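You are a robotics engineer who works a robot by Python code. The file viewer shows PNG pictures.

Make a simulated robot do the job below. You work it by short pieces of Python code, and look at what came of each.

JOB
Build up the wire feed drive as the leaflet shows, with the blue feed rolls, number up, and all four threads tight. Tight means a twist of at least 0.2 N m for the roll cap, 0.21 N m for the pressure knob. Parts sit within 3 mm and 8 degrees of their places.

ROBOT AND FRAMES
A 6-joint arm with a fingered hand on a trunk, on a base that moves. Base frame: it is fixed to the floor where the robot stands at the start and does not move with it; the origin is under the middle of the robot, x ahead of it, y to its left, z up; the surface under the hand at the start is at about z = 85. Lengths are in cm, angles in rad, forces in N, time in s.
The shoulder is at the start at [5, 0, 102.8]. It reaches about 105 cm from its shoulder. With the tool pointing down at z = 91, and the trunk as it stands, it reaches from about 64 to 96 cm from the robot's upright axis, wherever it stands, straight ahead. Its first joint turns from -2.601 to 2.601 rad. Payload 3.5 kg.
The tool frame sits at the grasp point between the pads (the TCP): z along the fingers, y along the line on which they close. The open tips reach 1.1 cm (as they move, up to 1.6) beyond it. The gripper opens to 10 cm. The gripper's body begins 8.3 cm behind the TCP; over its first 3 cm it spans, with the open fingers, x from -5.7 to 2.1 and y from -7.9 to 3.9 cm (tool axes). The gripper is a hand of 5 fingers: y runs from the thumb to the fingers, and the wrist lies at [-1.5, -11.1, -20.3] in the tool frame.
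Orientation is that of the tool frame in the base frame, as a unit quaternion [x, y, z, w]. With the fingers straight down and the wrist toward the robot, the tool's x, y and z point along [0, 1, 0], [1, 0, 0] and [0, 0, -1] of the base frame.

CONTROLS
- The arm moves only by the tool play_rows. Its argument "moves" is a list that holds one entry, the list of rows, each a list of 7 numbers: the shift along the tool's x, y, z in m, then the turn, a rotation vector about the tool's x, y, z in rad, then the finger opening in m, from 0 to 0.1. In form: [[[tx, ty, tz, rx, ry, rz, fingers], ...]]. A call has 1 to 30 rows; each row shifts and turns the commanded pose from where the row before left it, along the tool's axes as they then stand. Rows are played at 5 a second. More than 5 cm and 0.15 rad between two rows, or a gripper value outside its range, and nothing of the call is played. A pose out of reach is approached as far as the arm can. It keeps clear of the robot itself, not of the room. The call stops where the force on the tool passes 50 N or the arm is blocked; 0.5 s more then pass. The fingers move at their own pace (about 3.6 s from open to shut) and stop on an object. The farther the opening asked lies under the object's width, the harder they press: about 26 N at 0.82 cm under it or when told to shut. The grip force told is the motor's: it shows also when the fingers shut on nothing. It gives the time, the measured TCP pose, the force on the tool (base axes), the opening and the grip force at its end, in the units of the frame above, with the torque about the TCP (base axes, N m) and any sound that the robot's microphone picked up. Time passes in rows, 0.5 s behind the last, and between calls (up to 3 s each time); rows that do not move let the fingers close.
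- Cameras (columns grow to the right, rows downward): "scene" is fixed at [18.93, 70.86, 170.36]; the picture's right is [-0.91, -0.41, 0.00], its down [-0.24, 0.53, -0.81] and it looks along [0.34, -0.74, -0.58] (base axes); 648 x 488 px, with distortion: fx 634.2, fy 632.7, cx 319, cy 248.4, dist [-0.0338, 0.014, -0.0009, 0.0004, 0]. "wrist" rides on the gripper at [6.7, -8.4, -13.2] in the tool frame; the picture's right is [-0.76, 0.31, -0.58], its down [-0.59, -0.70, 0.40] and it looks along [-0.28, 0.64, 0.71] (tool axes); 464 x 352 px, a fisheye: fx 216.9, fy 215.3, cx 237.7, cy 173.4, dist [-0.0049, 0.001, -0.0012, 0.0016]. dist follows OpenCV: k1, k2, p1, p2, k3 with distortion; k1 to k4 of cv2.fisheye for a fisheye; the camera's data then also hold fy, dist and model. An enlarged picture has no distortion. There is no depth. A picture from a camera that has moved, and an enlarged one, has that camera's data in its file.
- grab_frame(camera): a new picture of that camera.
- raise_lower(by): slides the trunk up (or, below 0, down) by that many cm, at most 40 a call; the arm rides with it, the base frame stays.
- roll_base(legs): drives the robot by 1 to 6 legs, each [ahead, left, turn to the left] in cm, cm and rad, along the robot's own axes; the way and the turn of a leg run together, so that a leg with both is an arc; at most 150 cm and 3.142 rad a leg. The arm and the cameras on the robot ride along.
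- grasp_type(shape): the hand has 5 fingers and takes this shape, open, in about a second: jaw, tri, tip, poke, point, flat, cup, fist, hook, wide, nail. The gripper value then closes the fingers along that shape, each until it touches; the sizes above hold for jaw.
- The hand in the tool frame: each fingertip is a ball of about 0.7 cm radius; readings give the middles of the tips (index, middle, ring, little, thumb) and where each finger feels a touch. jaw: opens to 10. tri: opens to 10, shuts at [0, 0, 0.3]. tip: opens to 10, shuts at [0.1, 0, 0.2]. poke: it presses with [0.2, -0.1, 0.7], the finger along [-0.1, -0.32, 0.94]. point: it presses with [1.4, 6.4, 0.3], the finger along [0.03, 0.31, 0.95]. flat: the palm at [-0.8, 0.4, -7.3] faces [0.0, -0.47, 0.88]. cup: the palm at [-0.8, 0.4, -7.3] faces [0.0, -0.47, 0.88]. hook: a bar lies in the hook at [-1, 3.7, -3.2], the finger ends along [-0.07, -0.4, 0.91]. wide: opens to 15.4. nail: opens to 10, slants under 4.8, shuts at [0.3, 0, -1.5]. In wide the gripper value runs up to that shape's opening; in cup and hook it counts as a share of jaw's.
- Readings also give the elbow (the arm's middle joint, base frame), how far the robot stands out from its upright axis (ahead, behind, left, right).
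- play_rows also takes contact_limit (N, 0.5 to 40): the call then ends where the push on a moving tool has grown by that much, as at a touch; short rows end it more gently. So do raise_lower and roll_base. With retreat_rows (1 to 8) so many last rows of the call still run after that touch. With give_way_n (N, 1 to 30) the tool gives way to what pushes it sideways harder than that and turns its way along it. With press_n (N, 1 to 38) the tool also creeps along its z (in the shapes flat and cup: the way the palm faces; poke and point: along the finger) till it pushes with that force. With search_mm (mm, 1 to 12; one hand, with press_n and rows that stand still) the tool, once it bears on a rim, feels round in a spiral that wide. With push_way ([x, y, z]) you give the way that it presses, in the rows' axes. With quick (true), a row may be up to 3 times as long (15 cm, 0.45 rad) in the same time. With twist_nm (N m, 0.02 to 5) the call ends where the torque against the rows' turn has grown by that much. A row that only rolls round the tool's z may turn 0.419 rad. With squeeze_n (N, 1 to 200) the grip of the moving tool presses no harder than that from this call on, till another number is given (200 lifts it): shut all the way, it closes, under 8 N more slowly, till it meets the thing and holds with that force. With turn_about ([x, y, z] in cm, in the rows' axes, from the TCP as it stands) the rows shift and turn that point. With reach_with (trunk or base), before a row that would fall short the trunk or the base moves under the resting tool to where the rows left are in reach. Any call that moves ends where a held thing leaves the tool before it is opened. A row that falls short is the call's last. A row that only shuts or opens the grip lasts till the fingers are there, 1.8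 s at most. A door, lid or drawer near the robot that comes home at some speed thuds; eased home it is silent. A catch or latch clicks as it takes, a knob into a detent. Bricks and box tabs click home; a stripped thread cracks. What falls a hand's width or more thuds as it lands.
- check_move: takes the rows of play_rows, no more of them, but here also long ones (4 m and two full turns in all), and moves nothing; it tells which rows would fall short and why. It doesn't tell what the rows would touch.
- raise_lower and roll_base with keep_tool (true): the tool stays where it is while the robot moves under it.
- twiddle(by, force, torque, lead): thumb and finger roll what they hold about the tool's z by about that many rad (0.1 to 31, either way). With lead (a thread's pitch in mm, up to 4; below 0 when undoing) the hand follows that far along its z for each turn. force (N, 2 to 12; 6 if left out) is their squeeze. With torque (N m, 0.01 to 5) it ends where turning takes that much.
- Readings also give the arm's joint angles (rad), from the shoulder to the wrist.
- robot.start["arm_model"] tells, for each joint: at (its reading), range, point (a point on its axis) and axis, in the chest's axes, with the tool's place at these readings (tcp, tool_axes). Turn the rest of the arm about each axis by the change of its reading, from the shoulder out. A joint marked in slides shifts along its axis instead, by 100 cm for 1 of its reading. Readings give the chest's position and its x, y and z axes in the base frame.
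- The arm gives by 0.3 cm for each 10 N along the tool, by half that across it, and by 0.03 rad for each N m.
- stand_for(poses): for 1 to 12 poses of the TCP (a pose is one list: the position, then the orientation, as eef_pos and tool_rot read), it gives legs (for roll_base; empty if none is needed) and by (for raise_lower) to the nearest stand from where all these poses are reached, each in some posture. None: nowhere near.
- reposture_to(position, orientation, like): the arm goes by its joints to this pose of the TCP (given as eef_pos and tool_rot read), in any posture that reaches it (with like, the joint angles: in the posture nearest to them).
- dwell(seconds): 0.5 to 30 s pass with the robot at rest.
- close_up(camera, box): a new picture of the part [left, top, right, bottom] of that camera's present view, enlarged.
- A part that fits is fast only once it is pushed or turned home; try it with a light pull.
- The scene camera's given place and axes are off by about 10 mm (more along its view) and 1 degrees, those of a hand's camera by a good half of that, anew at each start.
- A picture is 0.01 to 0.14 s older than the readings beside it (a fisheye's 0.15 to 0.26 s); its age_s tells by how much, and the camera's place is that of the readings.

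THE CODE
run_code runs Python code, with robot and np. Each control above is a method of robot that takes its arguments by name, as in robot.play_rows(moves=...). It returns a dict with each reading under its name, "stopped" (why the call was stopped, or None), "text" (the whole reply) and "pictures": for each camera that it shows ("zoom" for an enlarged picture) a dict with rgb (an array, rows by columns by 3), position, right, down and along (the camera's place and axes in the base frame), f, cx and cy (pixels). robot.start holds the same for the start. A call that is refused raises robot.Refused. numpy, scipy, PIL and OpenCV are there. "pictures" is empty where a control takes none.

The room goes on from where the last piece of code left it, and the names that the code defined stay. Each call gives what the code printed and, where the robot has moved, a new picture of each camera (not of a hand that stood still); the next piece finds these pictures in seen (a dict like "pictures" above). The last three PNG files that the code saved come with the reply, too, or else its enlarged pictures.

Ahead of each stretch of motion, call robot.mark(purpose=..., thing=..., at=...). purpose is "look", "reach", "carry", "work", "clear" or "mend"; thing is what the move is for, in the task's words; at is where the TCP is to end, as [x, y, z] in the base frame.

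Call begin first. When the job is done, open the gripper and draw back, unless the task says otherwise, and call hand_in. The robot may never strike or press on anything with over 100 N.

Request:
begin()

```text
The code runs in /workdir/runs/start0.
time_s: 0.0
eef_pos: [51.29, -53.96, 118.08]
tool_rot: [0.707, 0.707, 0.0, -0.001]
wrist_force: [0.5, -0.5, 0.4]
wrist_torque: [-0.02, 0.0, 0.01]
grip_width: 9.98
grip_force: 0.1
shape: jaw
fingertips: [[0.56, 5.57, -0.04], [-1.07, 5.74, 0.36], [-2.82, 5.71, -0.05], [-4.3, 5.25, -2.14], [-0.06, -5.8, 0.38]]
joint angles: [1.005, 2.068, 0.0, 0.265, 0.536, -1.669, -0.841]
elbow: [35.46, -48.04, 133.59]
trunk travel left (down, up): [-52.3, 18.7]
robot x, y, heading: [-0.22, 0.13, 0.004]
stands out: [58.3, 31.0, 31.0, 60.6]
chest position: [-0.07, -0.19, 102.84]
chest axes: [[1.0, 0.0, -0.0003], [0.0, 1.0, 0.0007], [0.0003, -0.0007, 1.0]]
at 0 s; pictures: scene, wrist
```

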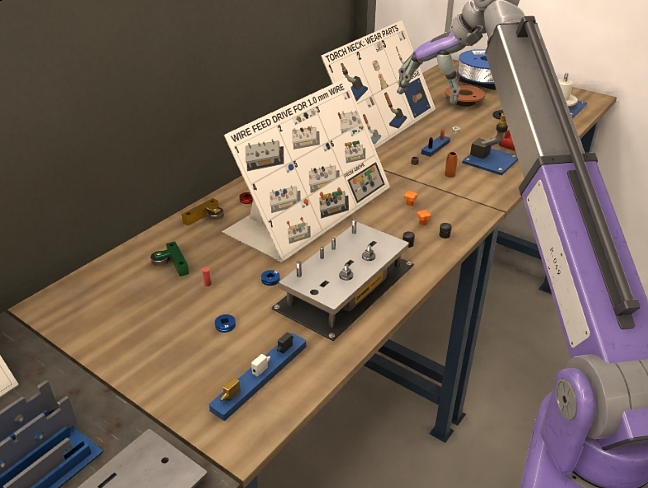

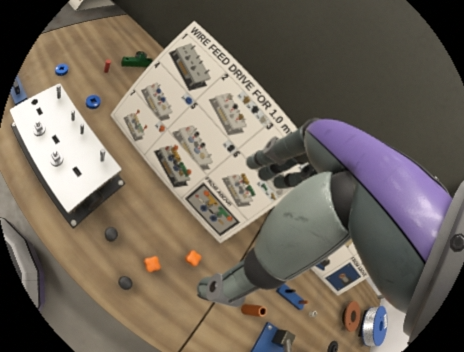

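```python
from PIL import Image
import cv2, json
print(robot.start.keys())
print(robot.start['arm_model'])
for k,v in robot.start['pictures'].items():
    print(k, {a:b for a,b in v.items() if a!='rgb'})
r=robot.close_up(camera='scene', box=[215,70,405,270])
print(r['text'])
print({a:b for a,b in r['pictures']['zoom'].items() if a!='rgb'}, r['pictures']['zoom']['rgb'].shape)
r=robot.close_up(camera='wrist', box=[100,10,320,250])
```

```text
dict_keys(['stopped', 'text', 'time_s', 'eef_pos', 'tool_rot', 'wrist_force', 'wrist_torque', 'grip_width', 'grip_force', 'shape', 'fingertips', 'joint angles', 'elbow', 'trunk travel left (down, up)', 'robot x, y, heading', 'stands out', 'chest position', 'chest axes', 'pictures', 'arm_model'])
{'at': [1.00566, 2.06822, 0.0, 0.26546, 0.53582, -1.66888, -0.8416], 'range': [[-2.56563, 2.56563], [0.66323, 2.40855], [0.0, 0.0], [0.0, 0.33161], [-2.86234, 2.86234], [-2.00713, 2.00713], [-3.00197, 3.00197]], 'point': [[4.97, 0.06, -12.97], [4.97, 0.07, 0.03], [21.91, -26.64, 17.23], [35.34, -47.82, 30.88], [35.34, -47.82, 30.88], [40.05, -55.24, 35.65], [43.96, -55.24, 30.46]], 'axis': [[0.0003, -0.0007, -1.0], [-0.8445, -0.5356, 0.0001], [0.0, 0.0, 0.0], [0.4705, -0.7418, 0.4778], [0.4705, -0.7418, 0.4778], [-0.5955, -0.6665, -0.4485], [0.602, -0.0006, -0.7985]], 'slides': [False, False, False, True, False, False, False], 'tcp': [51.17, -53.75, 15.36], 'tool_axes': [[0.0001, 1.0, -0.0006], [1.0, -0.0001, 0.0002], [0.0002, -0.0006, -1.0]]}
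scene {'position': array([ 18.93,  70.86, 170.36]), 'right': array([-0.9103, -0.414 ,  0.    ]), 'down': array([-0.2402,  0.5282, -0.8144]), 'along': array([ 0.3372, -0.7413, -0.5803]), 'f': 634.2, 'cx': 319.0, 'cy': 248.4, 'fy': 632.7, 'dist': array([-0.0338,  0.014 , -0.0009,  0.0004,  0.    ]), 'model': 'radial', 'age_s': 0.035}
wrist {'position': array([ 42.84, -47.22, 131.32]), 'right': array([ 0.3065, -0.7579,  0.5759]), 'down': array([-0.7029, -0.5882, -0.3999]), 'along': array([ 0.6418, -0.2823, -0.713 ]), 'f': 216.9, 'cx': 237.7, 'cy': 173.4, 'fy': 215.3, 'dist': array([-0.0049,  0.001 , -0.0012,  0.0016]), 'model': 'fisheye', 'age_s': 0.228}
2.43 times; it has an f, cx and cy of its own
{'position': array([ 18.93,  70.86, 170.36]), 'right': array([-0.9103, -0.414 ,  0.    ]), 'down': array([-0.2402,  0.5282, -0.8144]), 'along': array([ 0.3372, -0.7413, -0.5803]), 'f': 1538.2, 'cx': 345.9, 'cy': 434.9, 'age_s': 0.035} (488, 648, 3)
at 0 s; pictures: 002_zoom.png, 003_zoom.png
```

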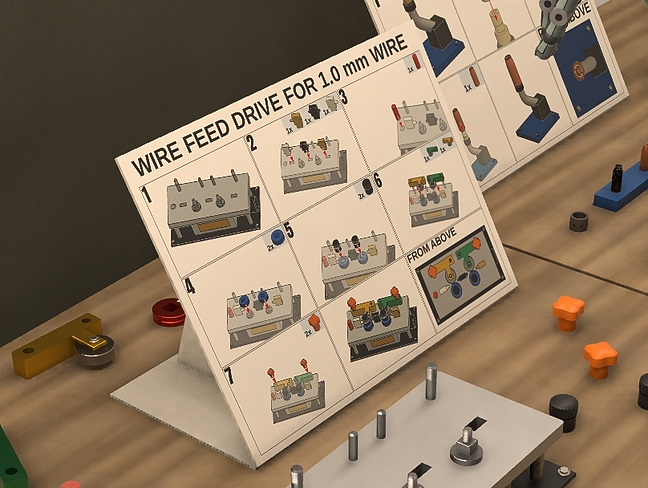

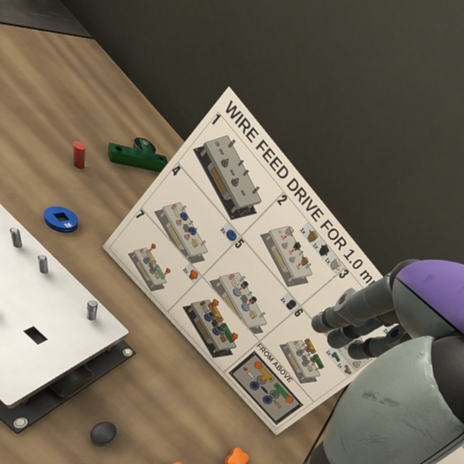

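```python
def zoom(cam, box, name=None, scale=2):
    r=robot.close_up(camera=cam, box=box)
    p=r['pictures']['zoom']
    if name:
        im=Image.fromarray(p['rgb'])
        im=im.resize((im.width*scale,im.height*scale),Image.LANCZOS)
        im.save(name)
    return p
p=zoom('scene',[225,100,325,175],'a.png')
p=zoom('scene',[290,85,390,165],'b.png')
p=zoom('scene',[300,145,400,220],'c.png')
```

```text
at 0 s; pictures: a.png, b.png, c.png
```

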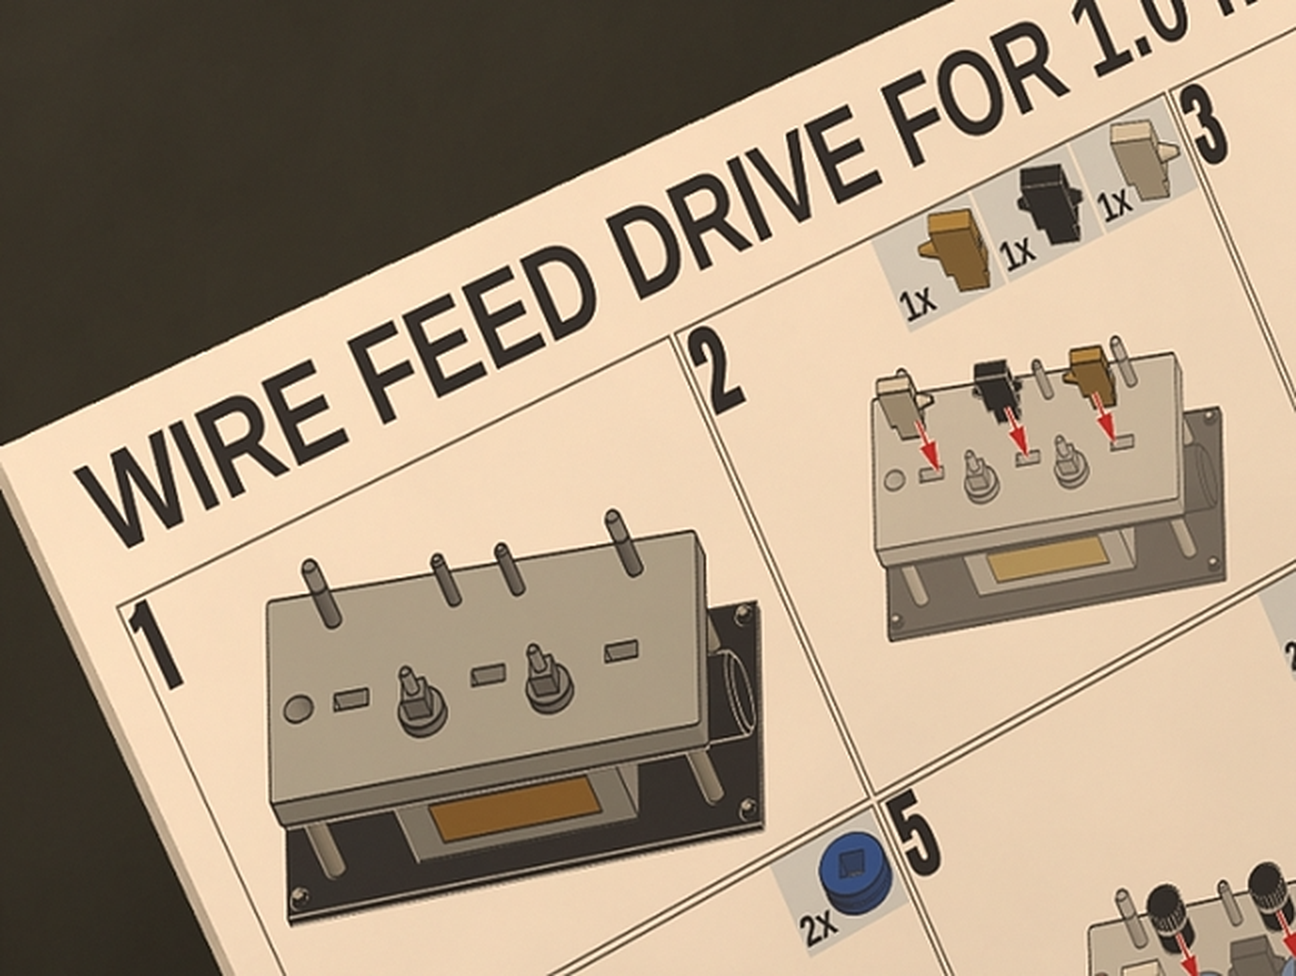

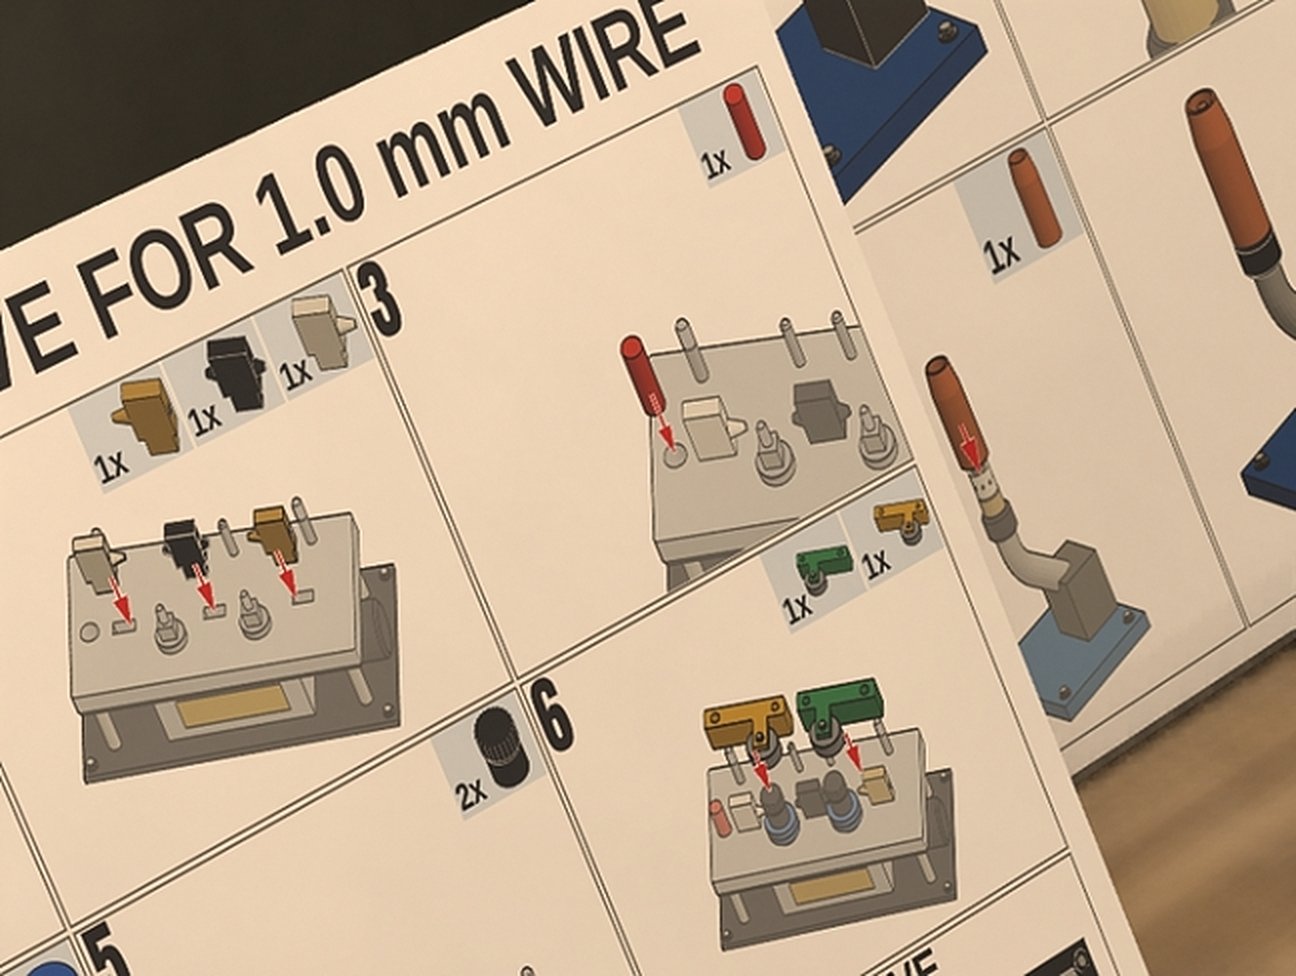

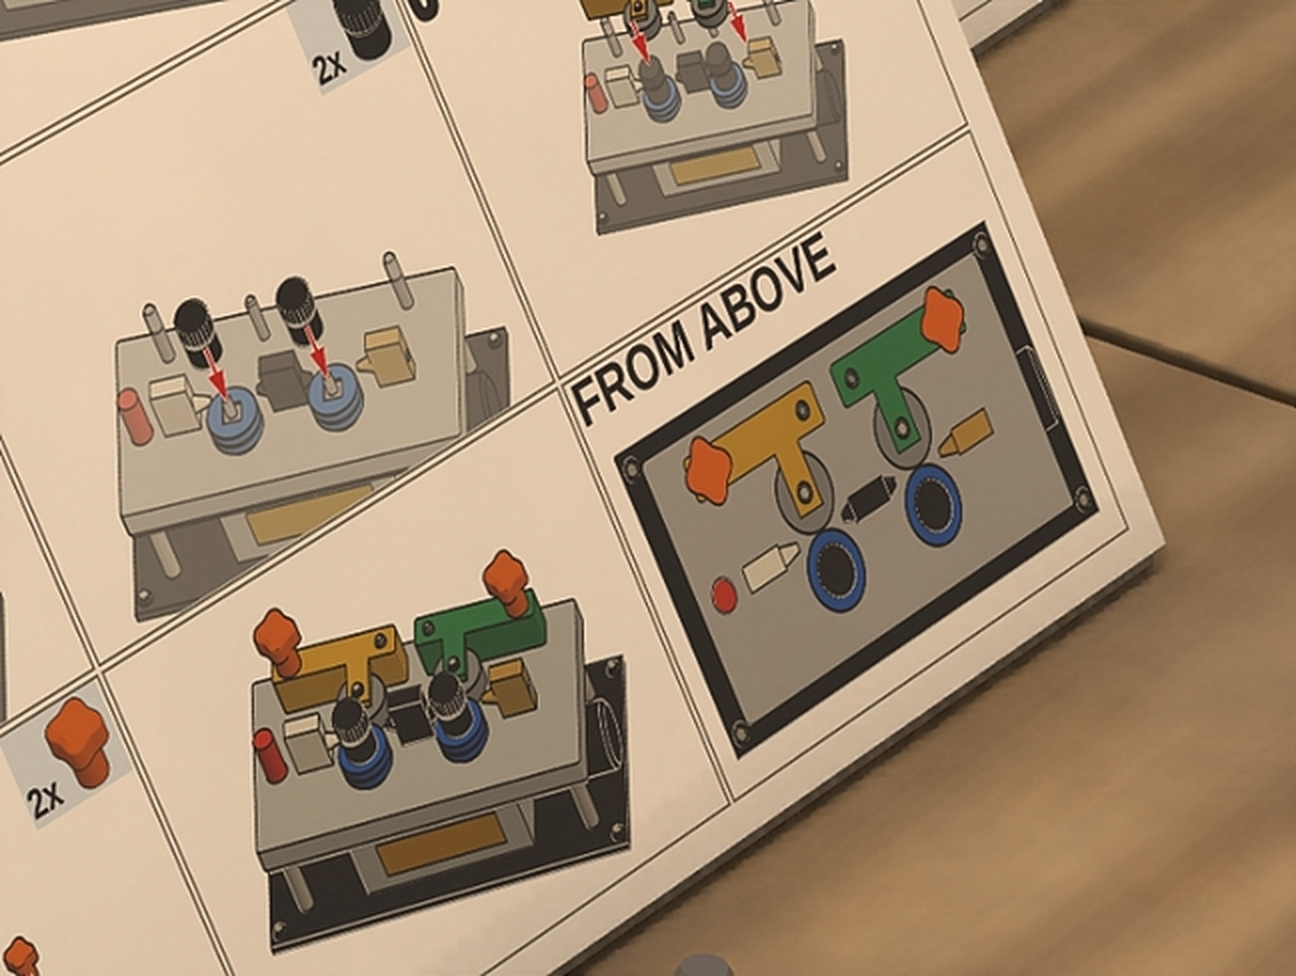

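```python
p=zoom('scene',[245,165,345,255],'a.png')
p=zoom('scene',[270,210,420,345],'b.png')
p=zoom('scene',[200,320,320,425],'c.png')
```

```text
at 0 s; pictures: a.png, b.png, c.png
```

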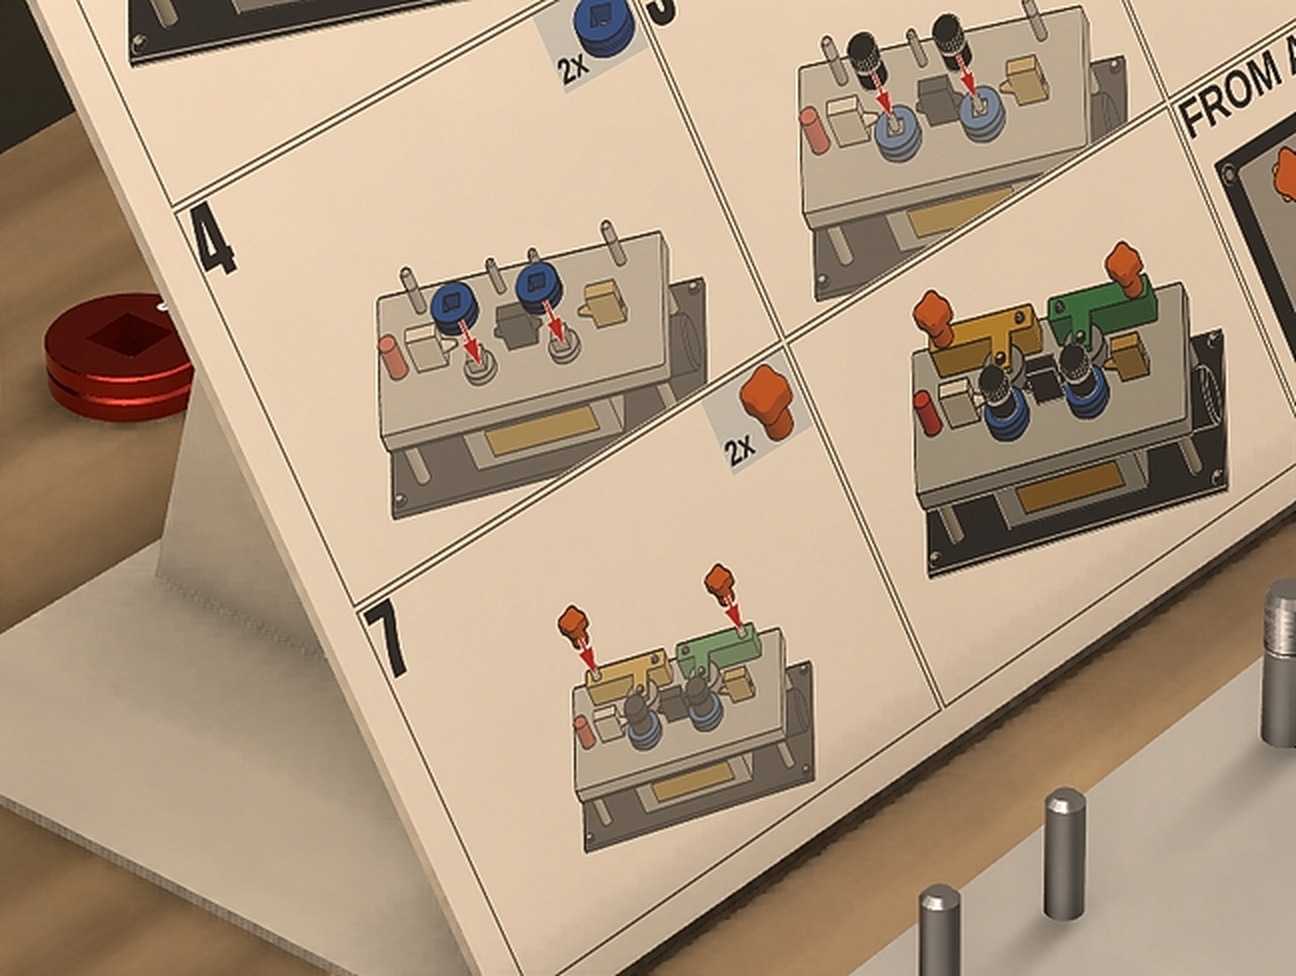

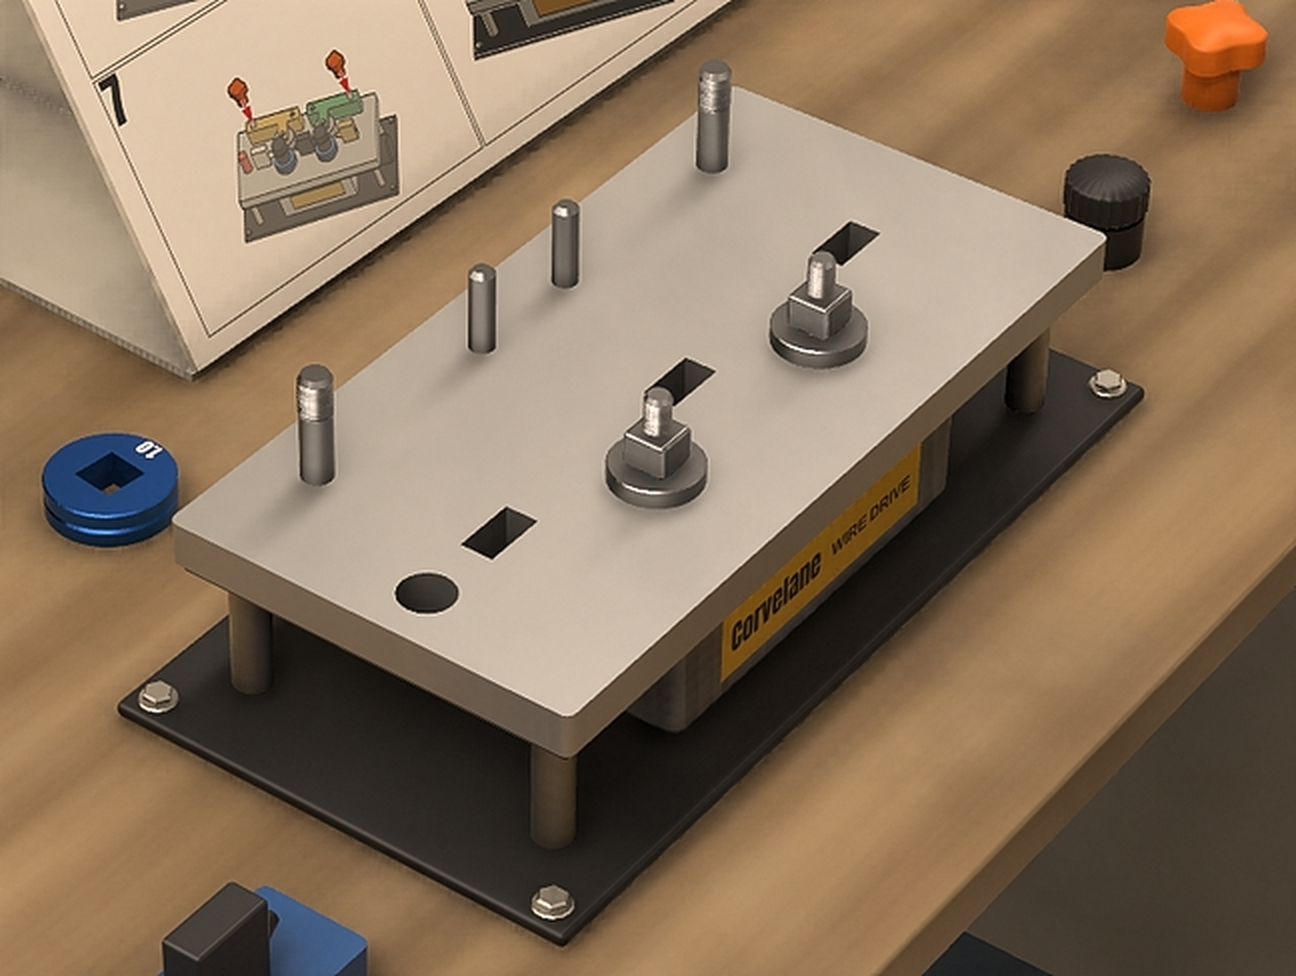

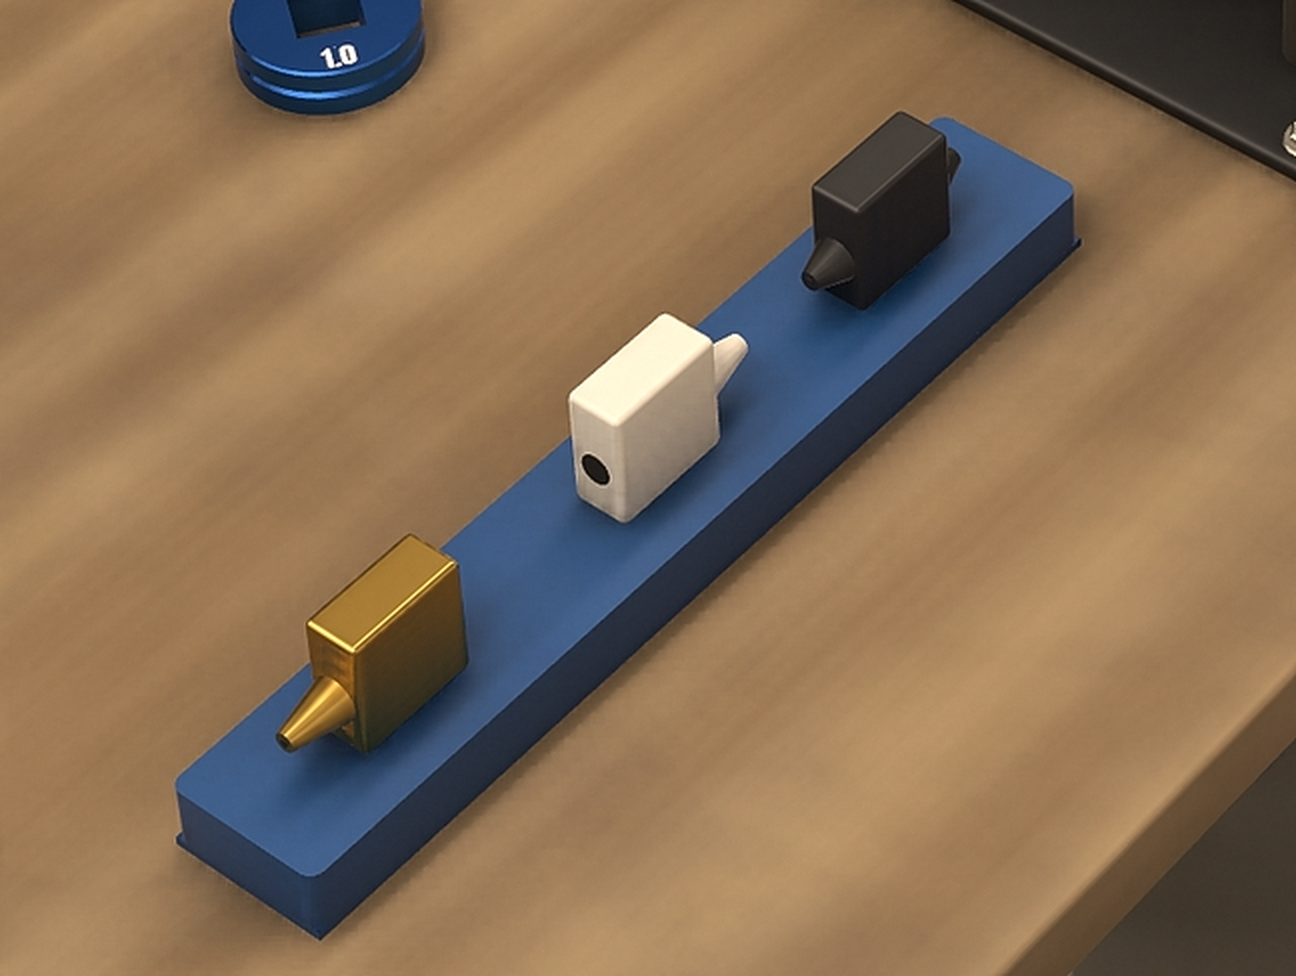

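```python
p=zoom('scene',[140,185,260,295],'a.png')
p=zoom('scene',[195,255,295,340],'b.png')
p=zoom('scene',[380,180,480,260],'c.png')
```

```text
at 0 s; pictures: a.png, b.png, c.png
```

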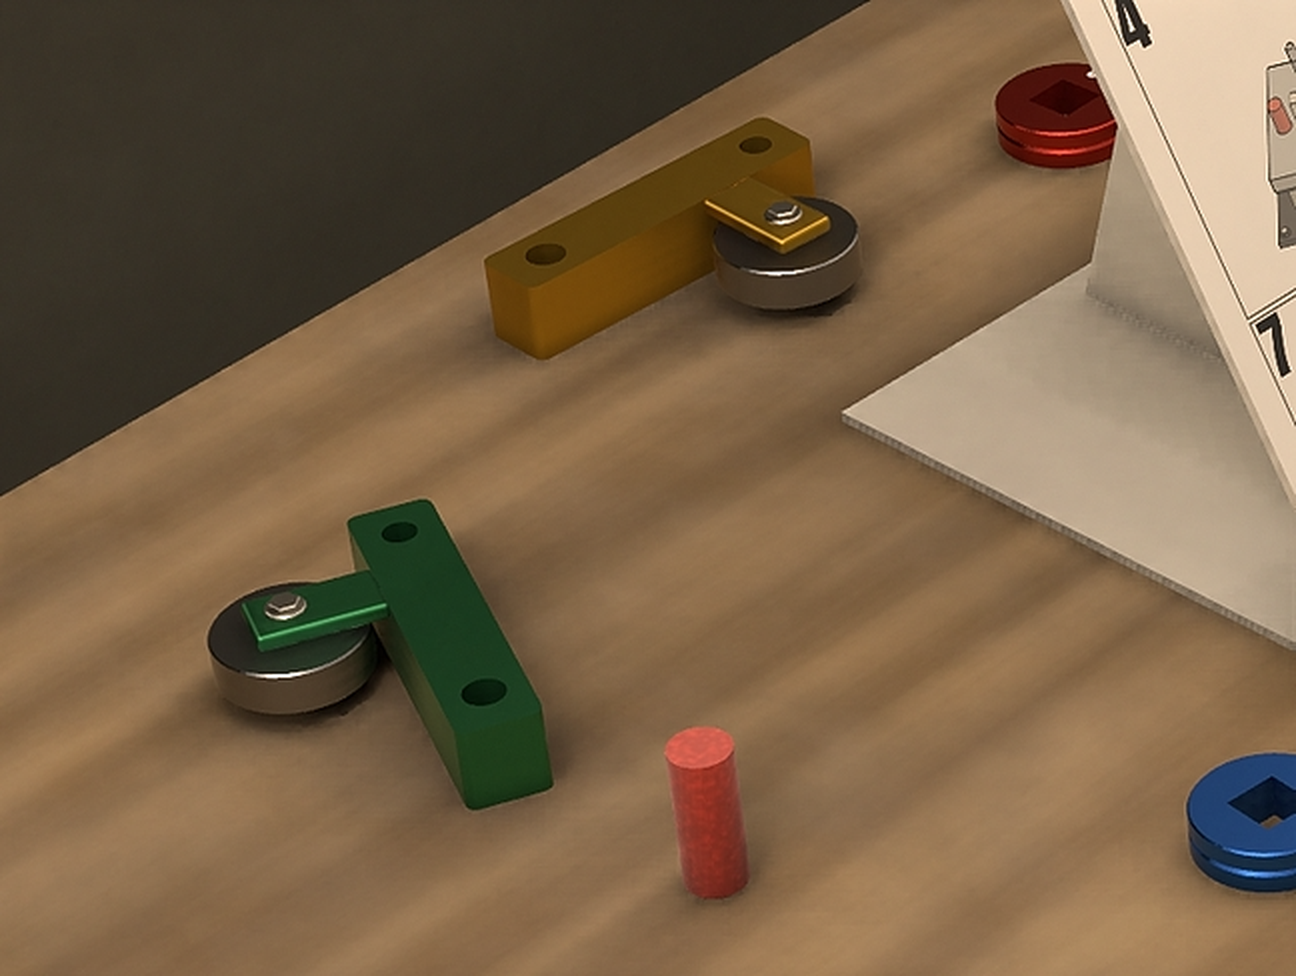

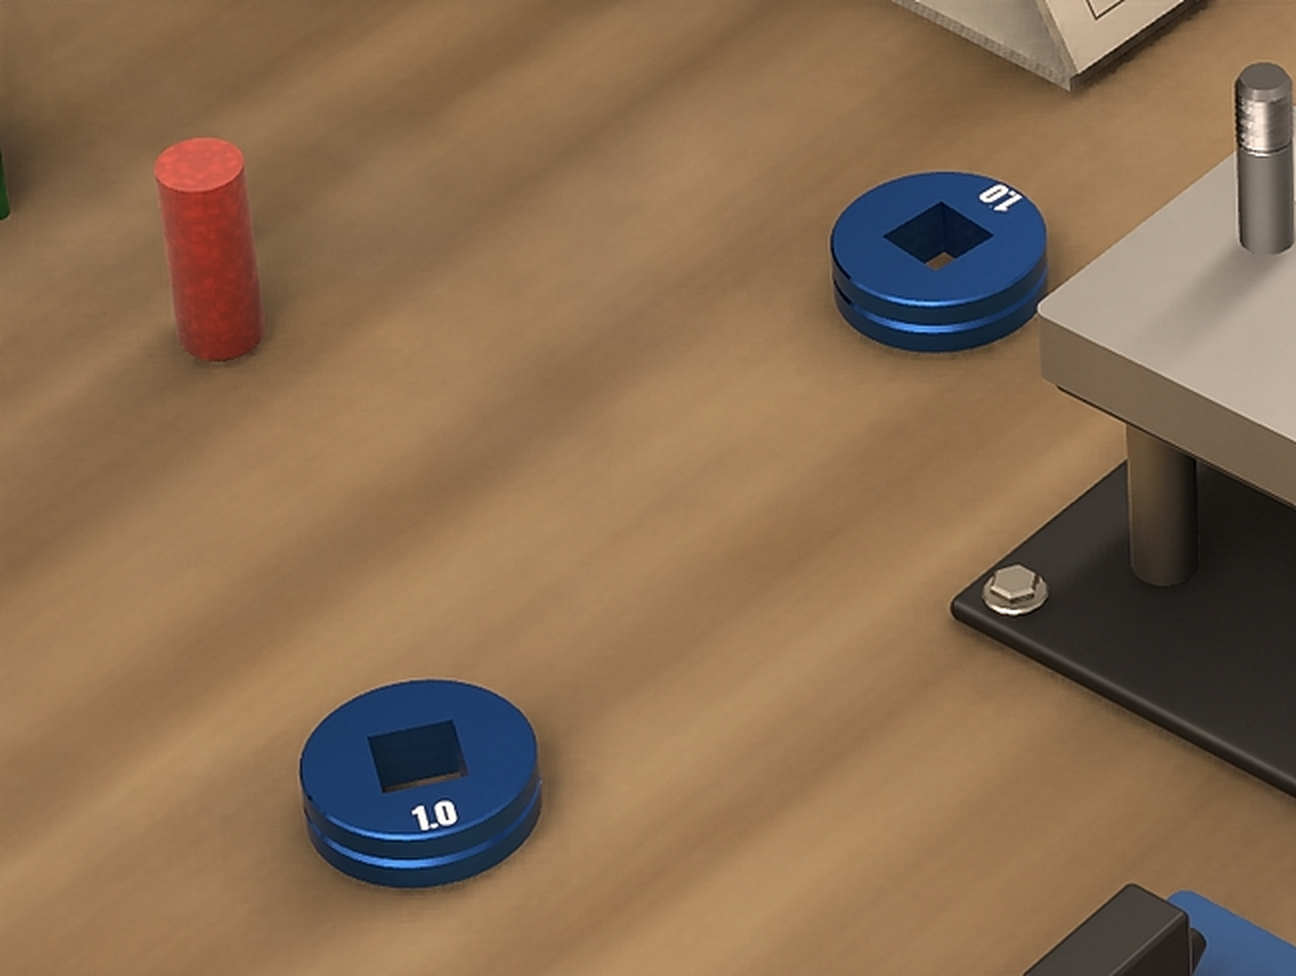

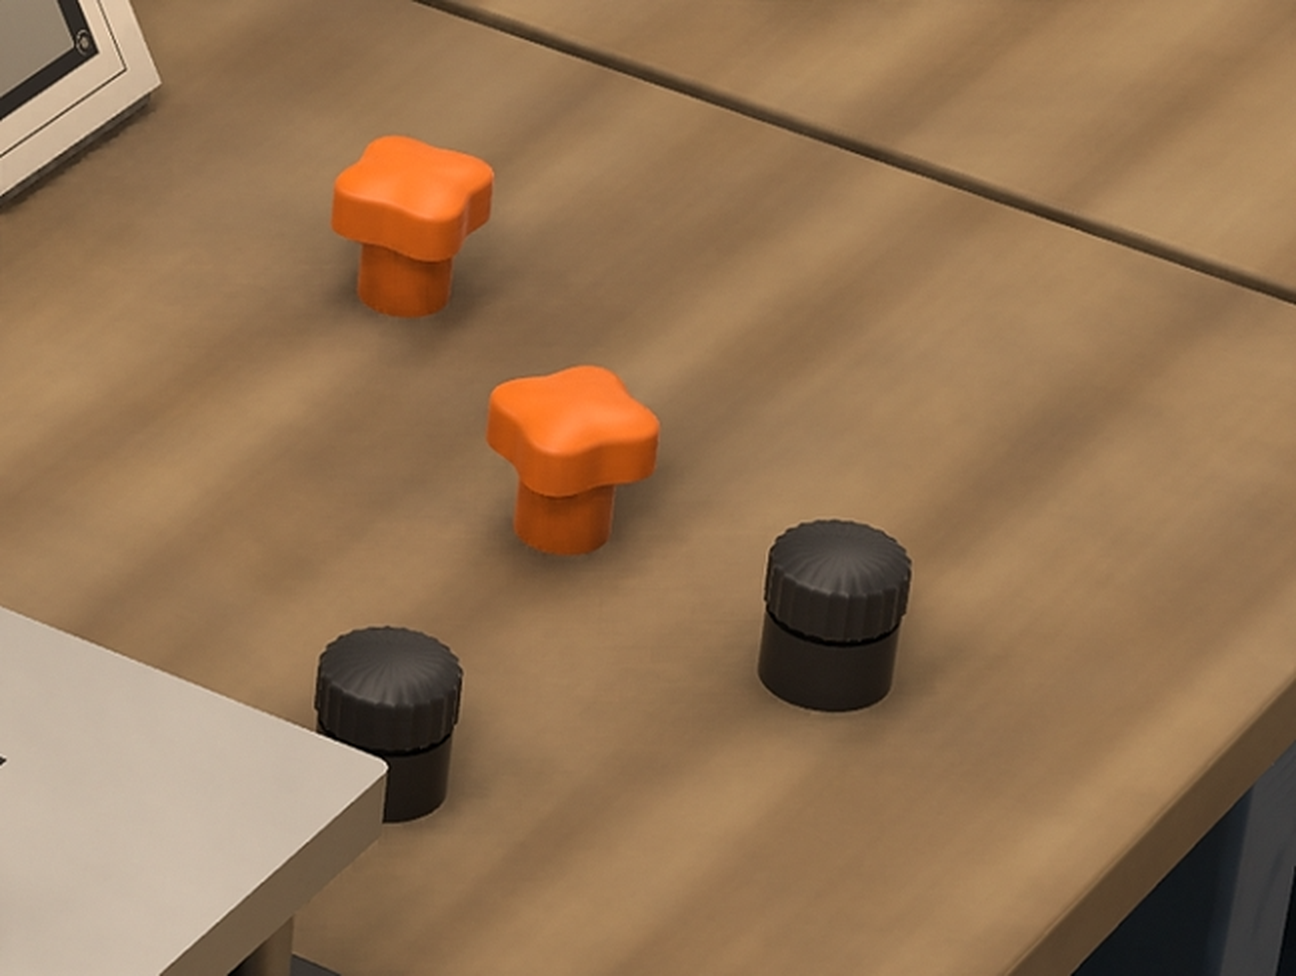

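```python
W0a=zoom('wrist',[0,70,140,235],'a.png')
W0b=zoom('wrist',[90,210,215,305],'b.png')
W0c=zoom('wrist',[40,35,165,120],'c.png')
for p in (W0a,W0b,W0c): print({a:b for a,b in p.items() if a!='rgb'}, p['rgb'].shape)
```

```text
{'position': array([ 42.84, -47.22, 131.32]), 'right': array([ 0.3065, -0.7579,  0.5759]), 'down': array([-0.7029, -0.5882, -0.3999]), 'along': array([ 0.6418, -0.2823, -0.713 ]), 'f': 108.2, 'cx': 231.8, 'cy': 231.8, 'age_s': 0.228} (464, 464, 3)
{'position': array([ 42.84, -47.22, 131.32]), 'right': array([ 0.3065, -0.7579,  0.5759]), 'down': array([-0.7029, -0.5882, -0.3999]), 'along': array([ 0.6418, -0.2823, -0.713 ]), 'f': 534.9, 'cx': 520.5, 'cy': -48.0, 'age_s': 0.228} (464, 464, 3)
{'position': array([ 42.84, -47.22, 131.32]), 'right': array([ 0.3065, -0.7579,  0.5759]), 'down': array([-0.7029, -0.5882, -0.3999]), 'along': array([ 0.6418, -0.2823, -0.713 ]), 'f': 350.0, 'cx': 588.6, 'cy': 485.7, 'age_s': 0.228} (464, 464, 3)
at 0 s; pictures: a.png, b.png, c.png
```

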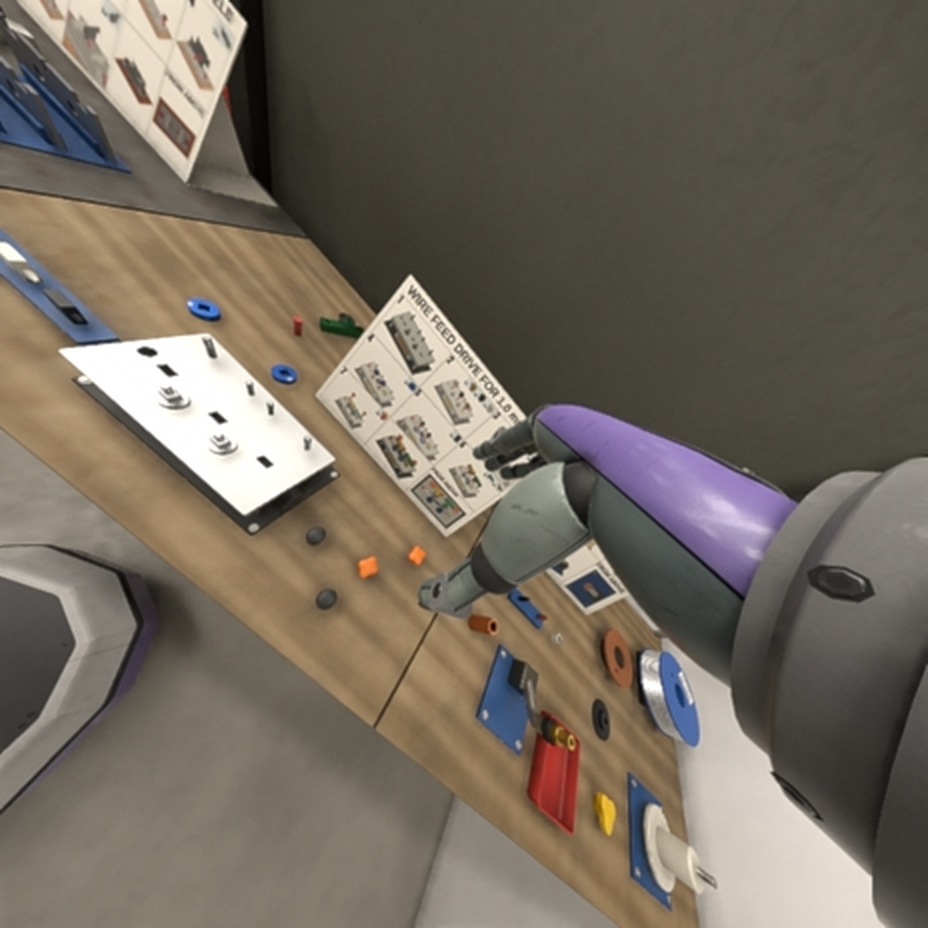

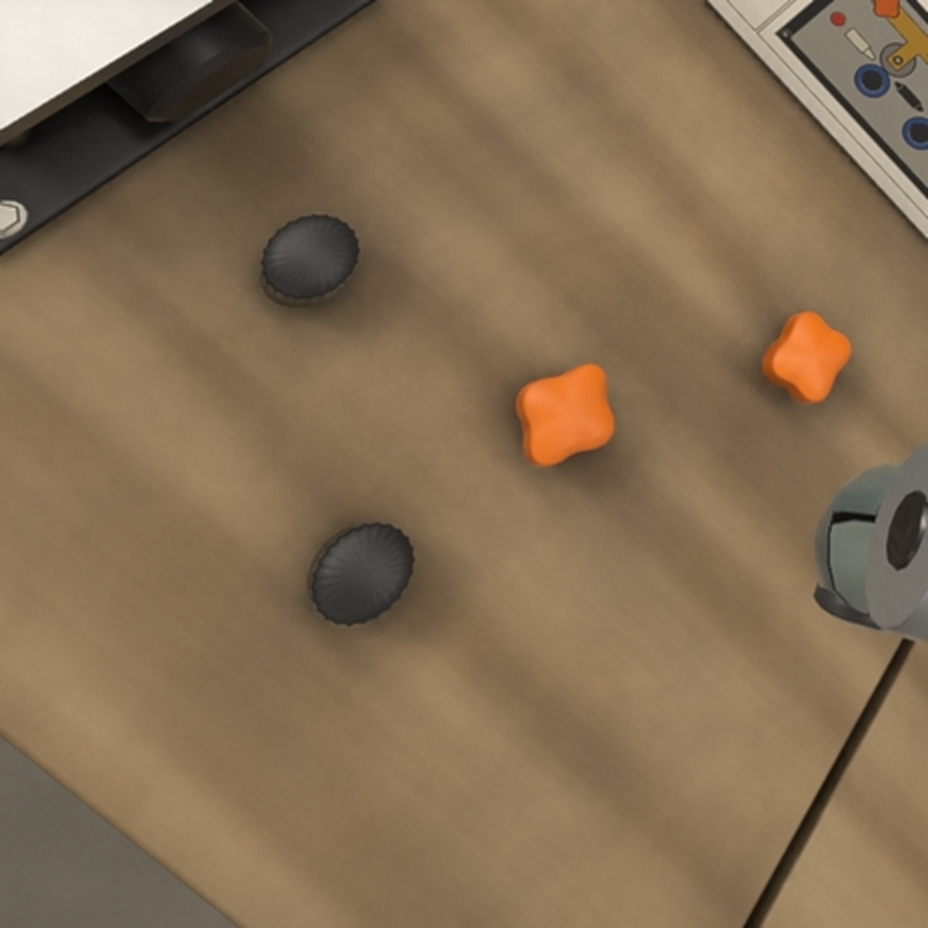

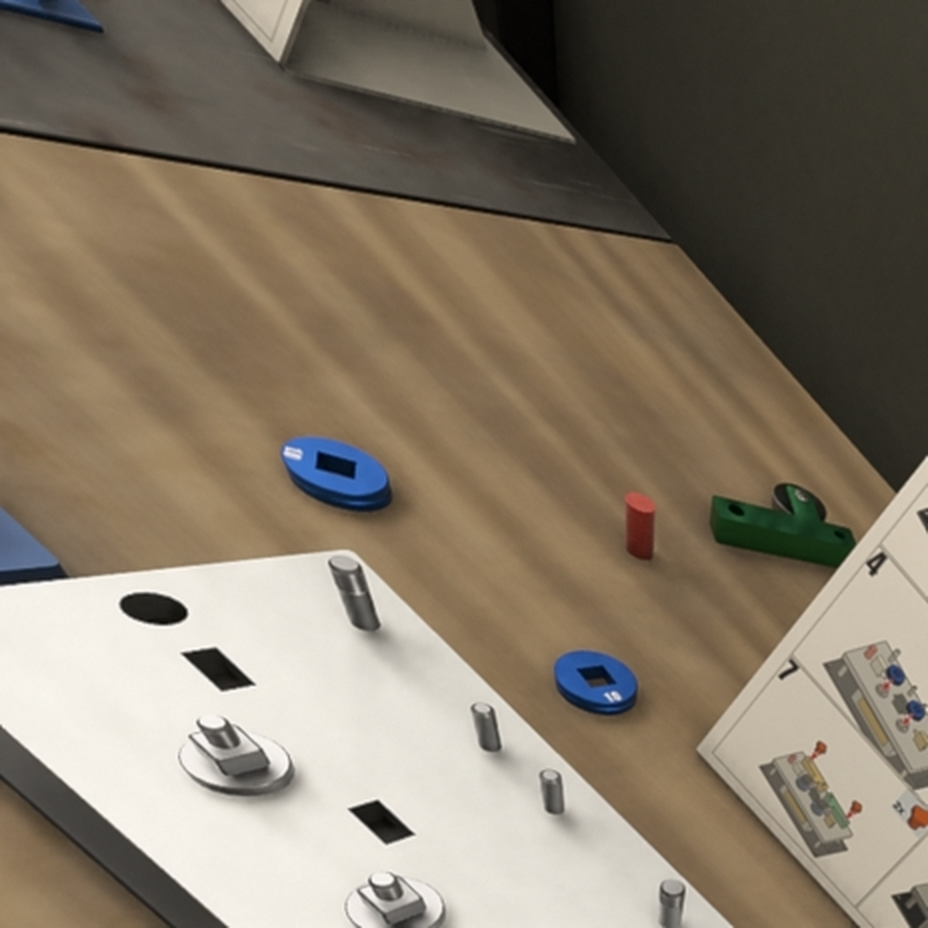

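```python
from scipy.spatial.transform import Rotation as Rot
from scipy.optimize import least_squares
np.set_printoptions(precision=3, suppress=True, linewidth=160)
def camR(p):
    M=np.array([p['right'],p['down'],p['along']]).T
    U,_,Vt=np.linalg.svd(M); return U@Vt
def ray(p,u,v):
    d=np.array([(u-p['cx'])/p['f'],(v-p['cy'])/p.get('fy',p['f']),1.0])
    if p.get('model')=='radial':
        K=np.array([[p['f'],0,p['cx']],[0,p['fy'],p['cy']],[0,0,1]])
        d[:2]=cv2.undistortPoints(np.array([[[u,v]]],float),K,np.array(p['dist'])).ravel()
    if p.get('model')=='fisheye':
        K=np.array([[p['f'],0,p['cx']],[0,p['fy'],p['cy']],[0,0,1]])
        d[:2]=cv2.fisheye.undistortPoints(np.array([[[u,v]]],float),K,np.array(p['dist'])).ravel()
    d=camR(p)@d
    return np.array(p['position'],float), d/np.linalg.norm(d)
def proj(p,X):
    X=np.atleast_2d(np.array(X,float)); c=(X-p['position'])@camR(p)
    if p.get('model')=='fisheye':
        r=np.hypot(c[:,0],c[:,1]); th=np.arctan2(r,c[:,2]); k=p['dist']
        td=th*(1+k[0]*th**2+k[1]*th**4+k[2]*th**6+k[3]*th**8)
        x=c[:,0]/r*td; y=c[:,1]/r*td
    else:
        x=c[:,0]/c[:,2]; y=c[:,1]/c[:,2]
        if p.get('model')=='radial':
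            k1,k2,p1,p2,k3=p['dist']; r2=x*x+y*y; g=1+k1*r2+k2*r2**2+k3*r2**3
            x,y=x*g+2*p1*x*y+p2*(r2+2*x*x), y*g+p1*(r2+2*y*y)+2*p2*x*y
    return np.squeeze(np.stack([p['f']*x+p['cx'],p.get('fy',p['f'])*y+p['cy']],1))
def onz(p,u,v,z):
    o,d=ray(p,u,v); return o+d*(z-o[2])/d[2]
def tri(rays):
    A=np.zeros((3,3));b=np.zeros(3)
    for o,d in rays:
        M=np.eye(3)-np.outer(d,d);A+=M;b+=M@o
    X=np.linalg.solve(A,b)
    return X,[np.linalg.norm(np.cross(X-o,d)) for o,d in rays]
def h(u,v,s=2): return ((u+0.5)/s-0.5,(v+0.5)/s-0.5)
Sd=zoom('scene',[270,210,420,345]); Sg=zoom('scene',[200,320,320,425]); Sa=zoom('scene',[140,185,260,295]); Sr=zoom('scene',[195,255,295,340]); Sk=zoom('scene',[380,180,480,260])
S0=robot.start['pictures']['scene']; W0=robot.start['pictures']['wrist']
for n,(a,ua),(b,ub) in [
 ('hole',(Sd,(427,593)),(W0c,(153,608))),
 ('slot1',(Sd,(499,532)),(W0c,(218,668))),
 ('slot2',(Sd,(680,381)),(W0c,(381,821))),
 ('stud1top',(Sd,(315,374)),(W0c,(345,564))),
 ('shaft1top',(Sd,(658,396)),(W0c,(211,722))),
 ('shaft2top',(Sd,(822,259)),(W0c,(382,878))),
 ('stud2top',(Sd,(715,67)),(W0c,(673,886))),
 ('pin1top',(Sd,(482,269)),(W0c,(483,708))),
 ('pin2top',(Sd,(566,204)),(W0c,(551,774))),
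 ('rollA',(Sr,(418,756)),(W0c,(336,465))),
 ('rollB',(Sr,(938,236)),(W0c,(595,677))),
 ('felt',(Sr,(200,164)),(W0c,(640,501))),
 ('cap1',(Sk,(390,662)),(W0b,(311,256))),
 ('cap2',(Sk,(839,555)),(W0b,(363,573))),
 ('knob1',(Sk,(573,405)),(W0b,(568,414))),
 ('knob2',(Sk,(413,175)),(W0b,(810,357))),
 ]:
    print(n,*tri([ray(a,*h(*ua)),ray(b,*h(*ub))]))
for n,uv in dict(t1=(8,310),t2=(245,482),t3=(505,212),lf1=(282,262),lf2=(389,187),lf3=(222,232),ya=(200,212),ga=(177,262)).items(): print(n,onz(S0,*uv,85))
for n,uv in dict(br=(383,592),wh=(641,367),bk=(879,161)).items(): print(n,onz(Sg,*h(*uv),90))
print(tri([ray(S0,224,136),ray(W0,194,21)]), tri([ray(S0,282,262),ray(W0,111,115)]))
```

```text
hole [ 58.856 -14.753  92.688] [np.float64(0.009676686076638194), np.float64(0.009676686076646691)]
slot1 [ 58.134 -17.849  92.758] [np.float64(0.00794237470711253), np.float64(0.007942374707129779)]
slot2 [ 56.169 -26.037  92.912] [np.float64(0.014103481395626569), np.float64(0.014103481395655034)]
stud1top [ 63.686 -18.132  96.139] [np.float64(0.09198986044494417), np.float64(0.09198986044497498)]
shaft1top [ 55.136 -21.749  95.633] [np.float64(0.02494282398628675), np.float64(0.02494282398629092)]
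shaft2top [ 53.319 -29.432  95.803] [np.float64(0.0008276699326229146), np.float64(0.0008276699326368228)]
stud2top [ 59.294 -36.361  96.533] [np.float64(0.09842528405126011), np.float64(0.09842528405124525)]
pin1top [ 61.965 -25.347  95.5  ] [np.float64(0.07563057988269566), np.float64(0.07563057988269545)]
pin2top [ 61.044 -29.189  95.597] [np.float64(0.066330197743961), np.float64(0.06633019774397404)]
rollA [73.798 -5.513 87.221] [np.float64(0.03539401784276337), np.float64(0.03539401784277719)]
rollB [ 72.264 -21.617  87.433] [np.float64(0.13179832523264132), np.float64(0.13179832523261067)]
felt [ 83.793 -14.885  90.17 ] [np.float64(0.0946255653021976), np.float64(0.09462556530220842)]
cap1 [ 49.63  -45.805  89.579] [np.float64(0.007738165837200699), np.float64(0.00773816583720052)]
cap2 [ 42.999 -52.534  89.753] [np.float64(0.09913095923971178), np.float64(0.09913095923971213)]
knob1 [ 48.977 -55.326  89.937] [np.float64(0.01438315232053593), np.float64(0.014383152320543609)]
knob2 [ 54.364 -62.262  90.046] [np.float64(0.11676844321629422), np.float64(0.11676844321629806)]
t1 [117.645   8.225  85.   ]
t2 [53.24  22.847 85.   ]
t3 [ 32.276 -72.127  85.   ]
lf1 [ 73.924 -29.924  85.   ]
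lf2 [ 63.207 -71.905  85.   ]
lf3 [ 92.627 -34.722  85.   ]
ya [102.476 -40.194  85.   ]
ga [ 95.489 -20.095  85.   ]
br [62.779 10.159 90.   ]
wh [61.24  3.23 90.  ]
bk [59.678 -3.679 90.   ]
(array([ 87.227, -31.482, 112.503]), [np.float64(0.22684767458493849), np.float64(0.22684767458496777)]) (array([ 72.812, -27.967,  86.627]), [np.float64(0.053709301022916885), np.float64(0.053709301022909946)])
at 0 s; pictures: 018_zoom.png, 019_zoom.png, 020_zoom.png
```

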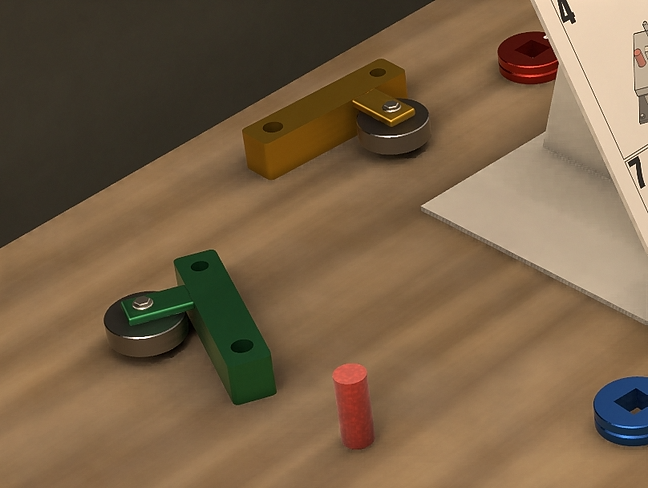

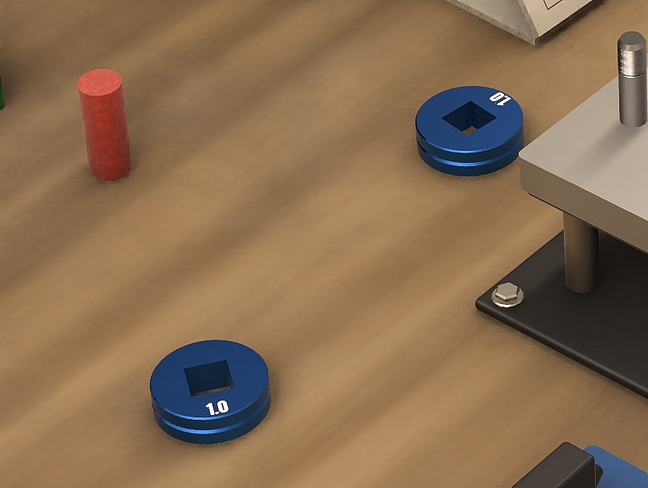

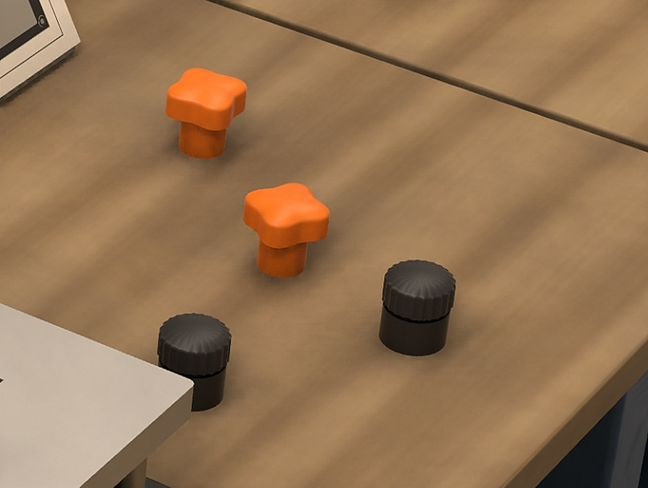

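```python
Sh=zoom('scene',[385,0,535,115],'a.png')
p=zoom('scene',[400,0,648,488],'b.png')
p=zoom('wrist',[170,120,330,320],'c.png')
print(proj(Sh,robot.start['eef_pos'])*2)
import time
print([m for m in dir(robot) if not m.startswith('_')])
```

```text
[343.293 860.786]
['Refused', 'start']
at 0 s; pictures: a.png, b.png, c.png
```

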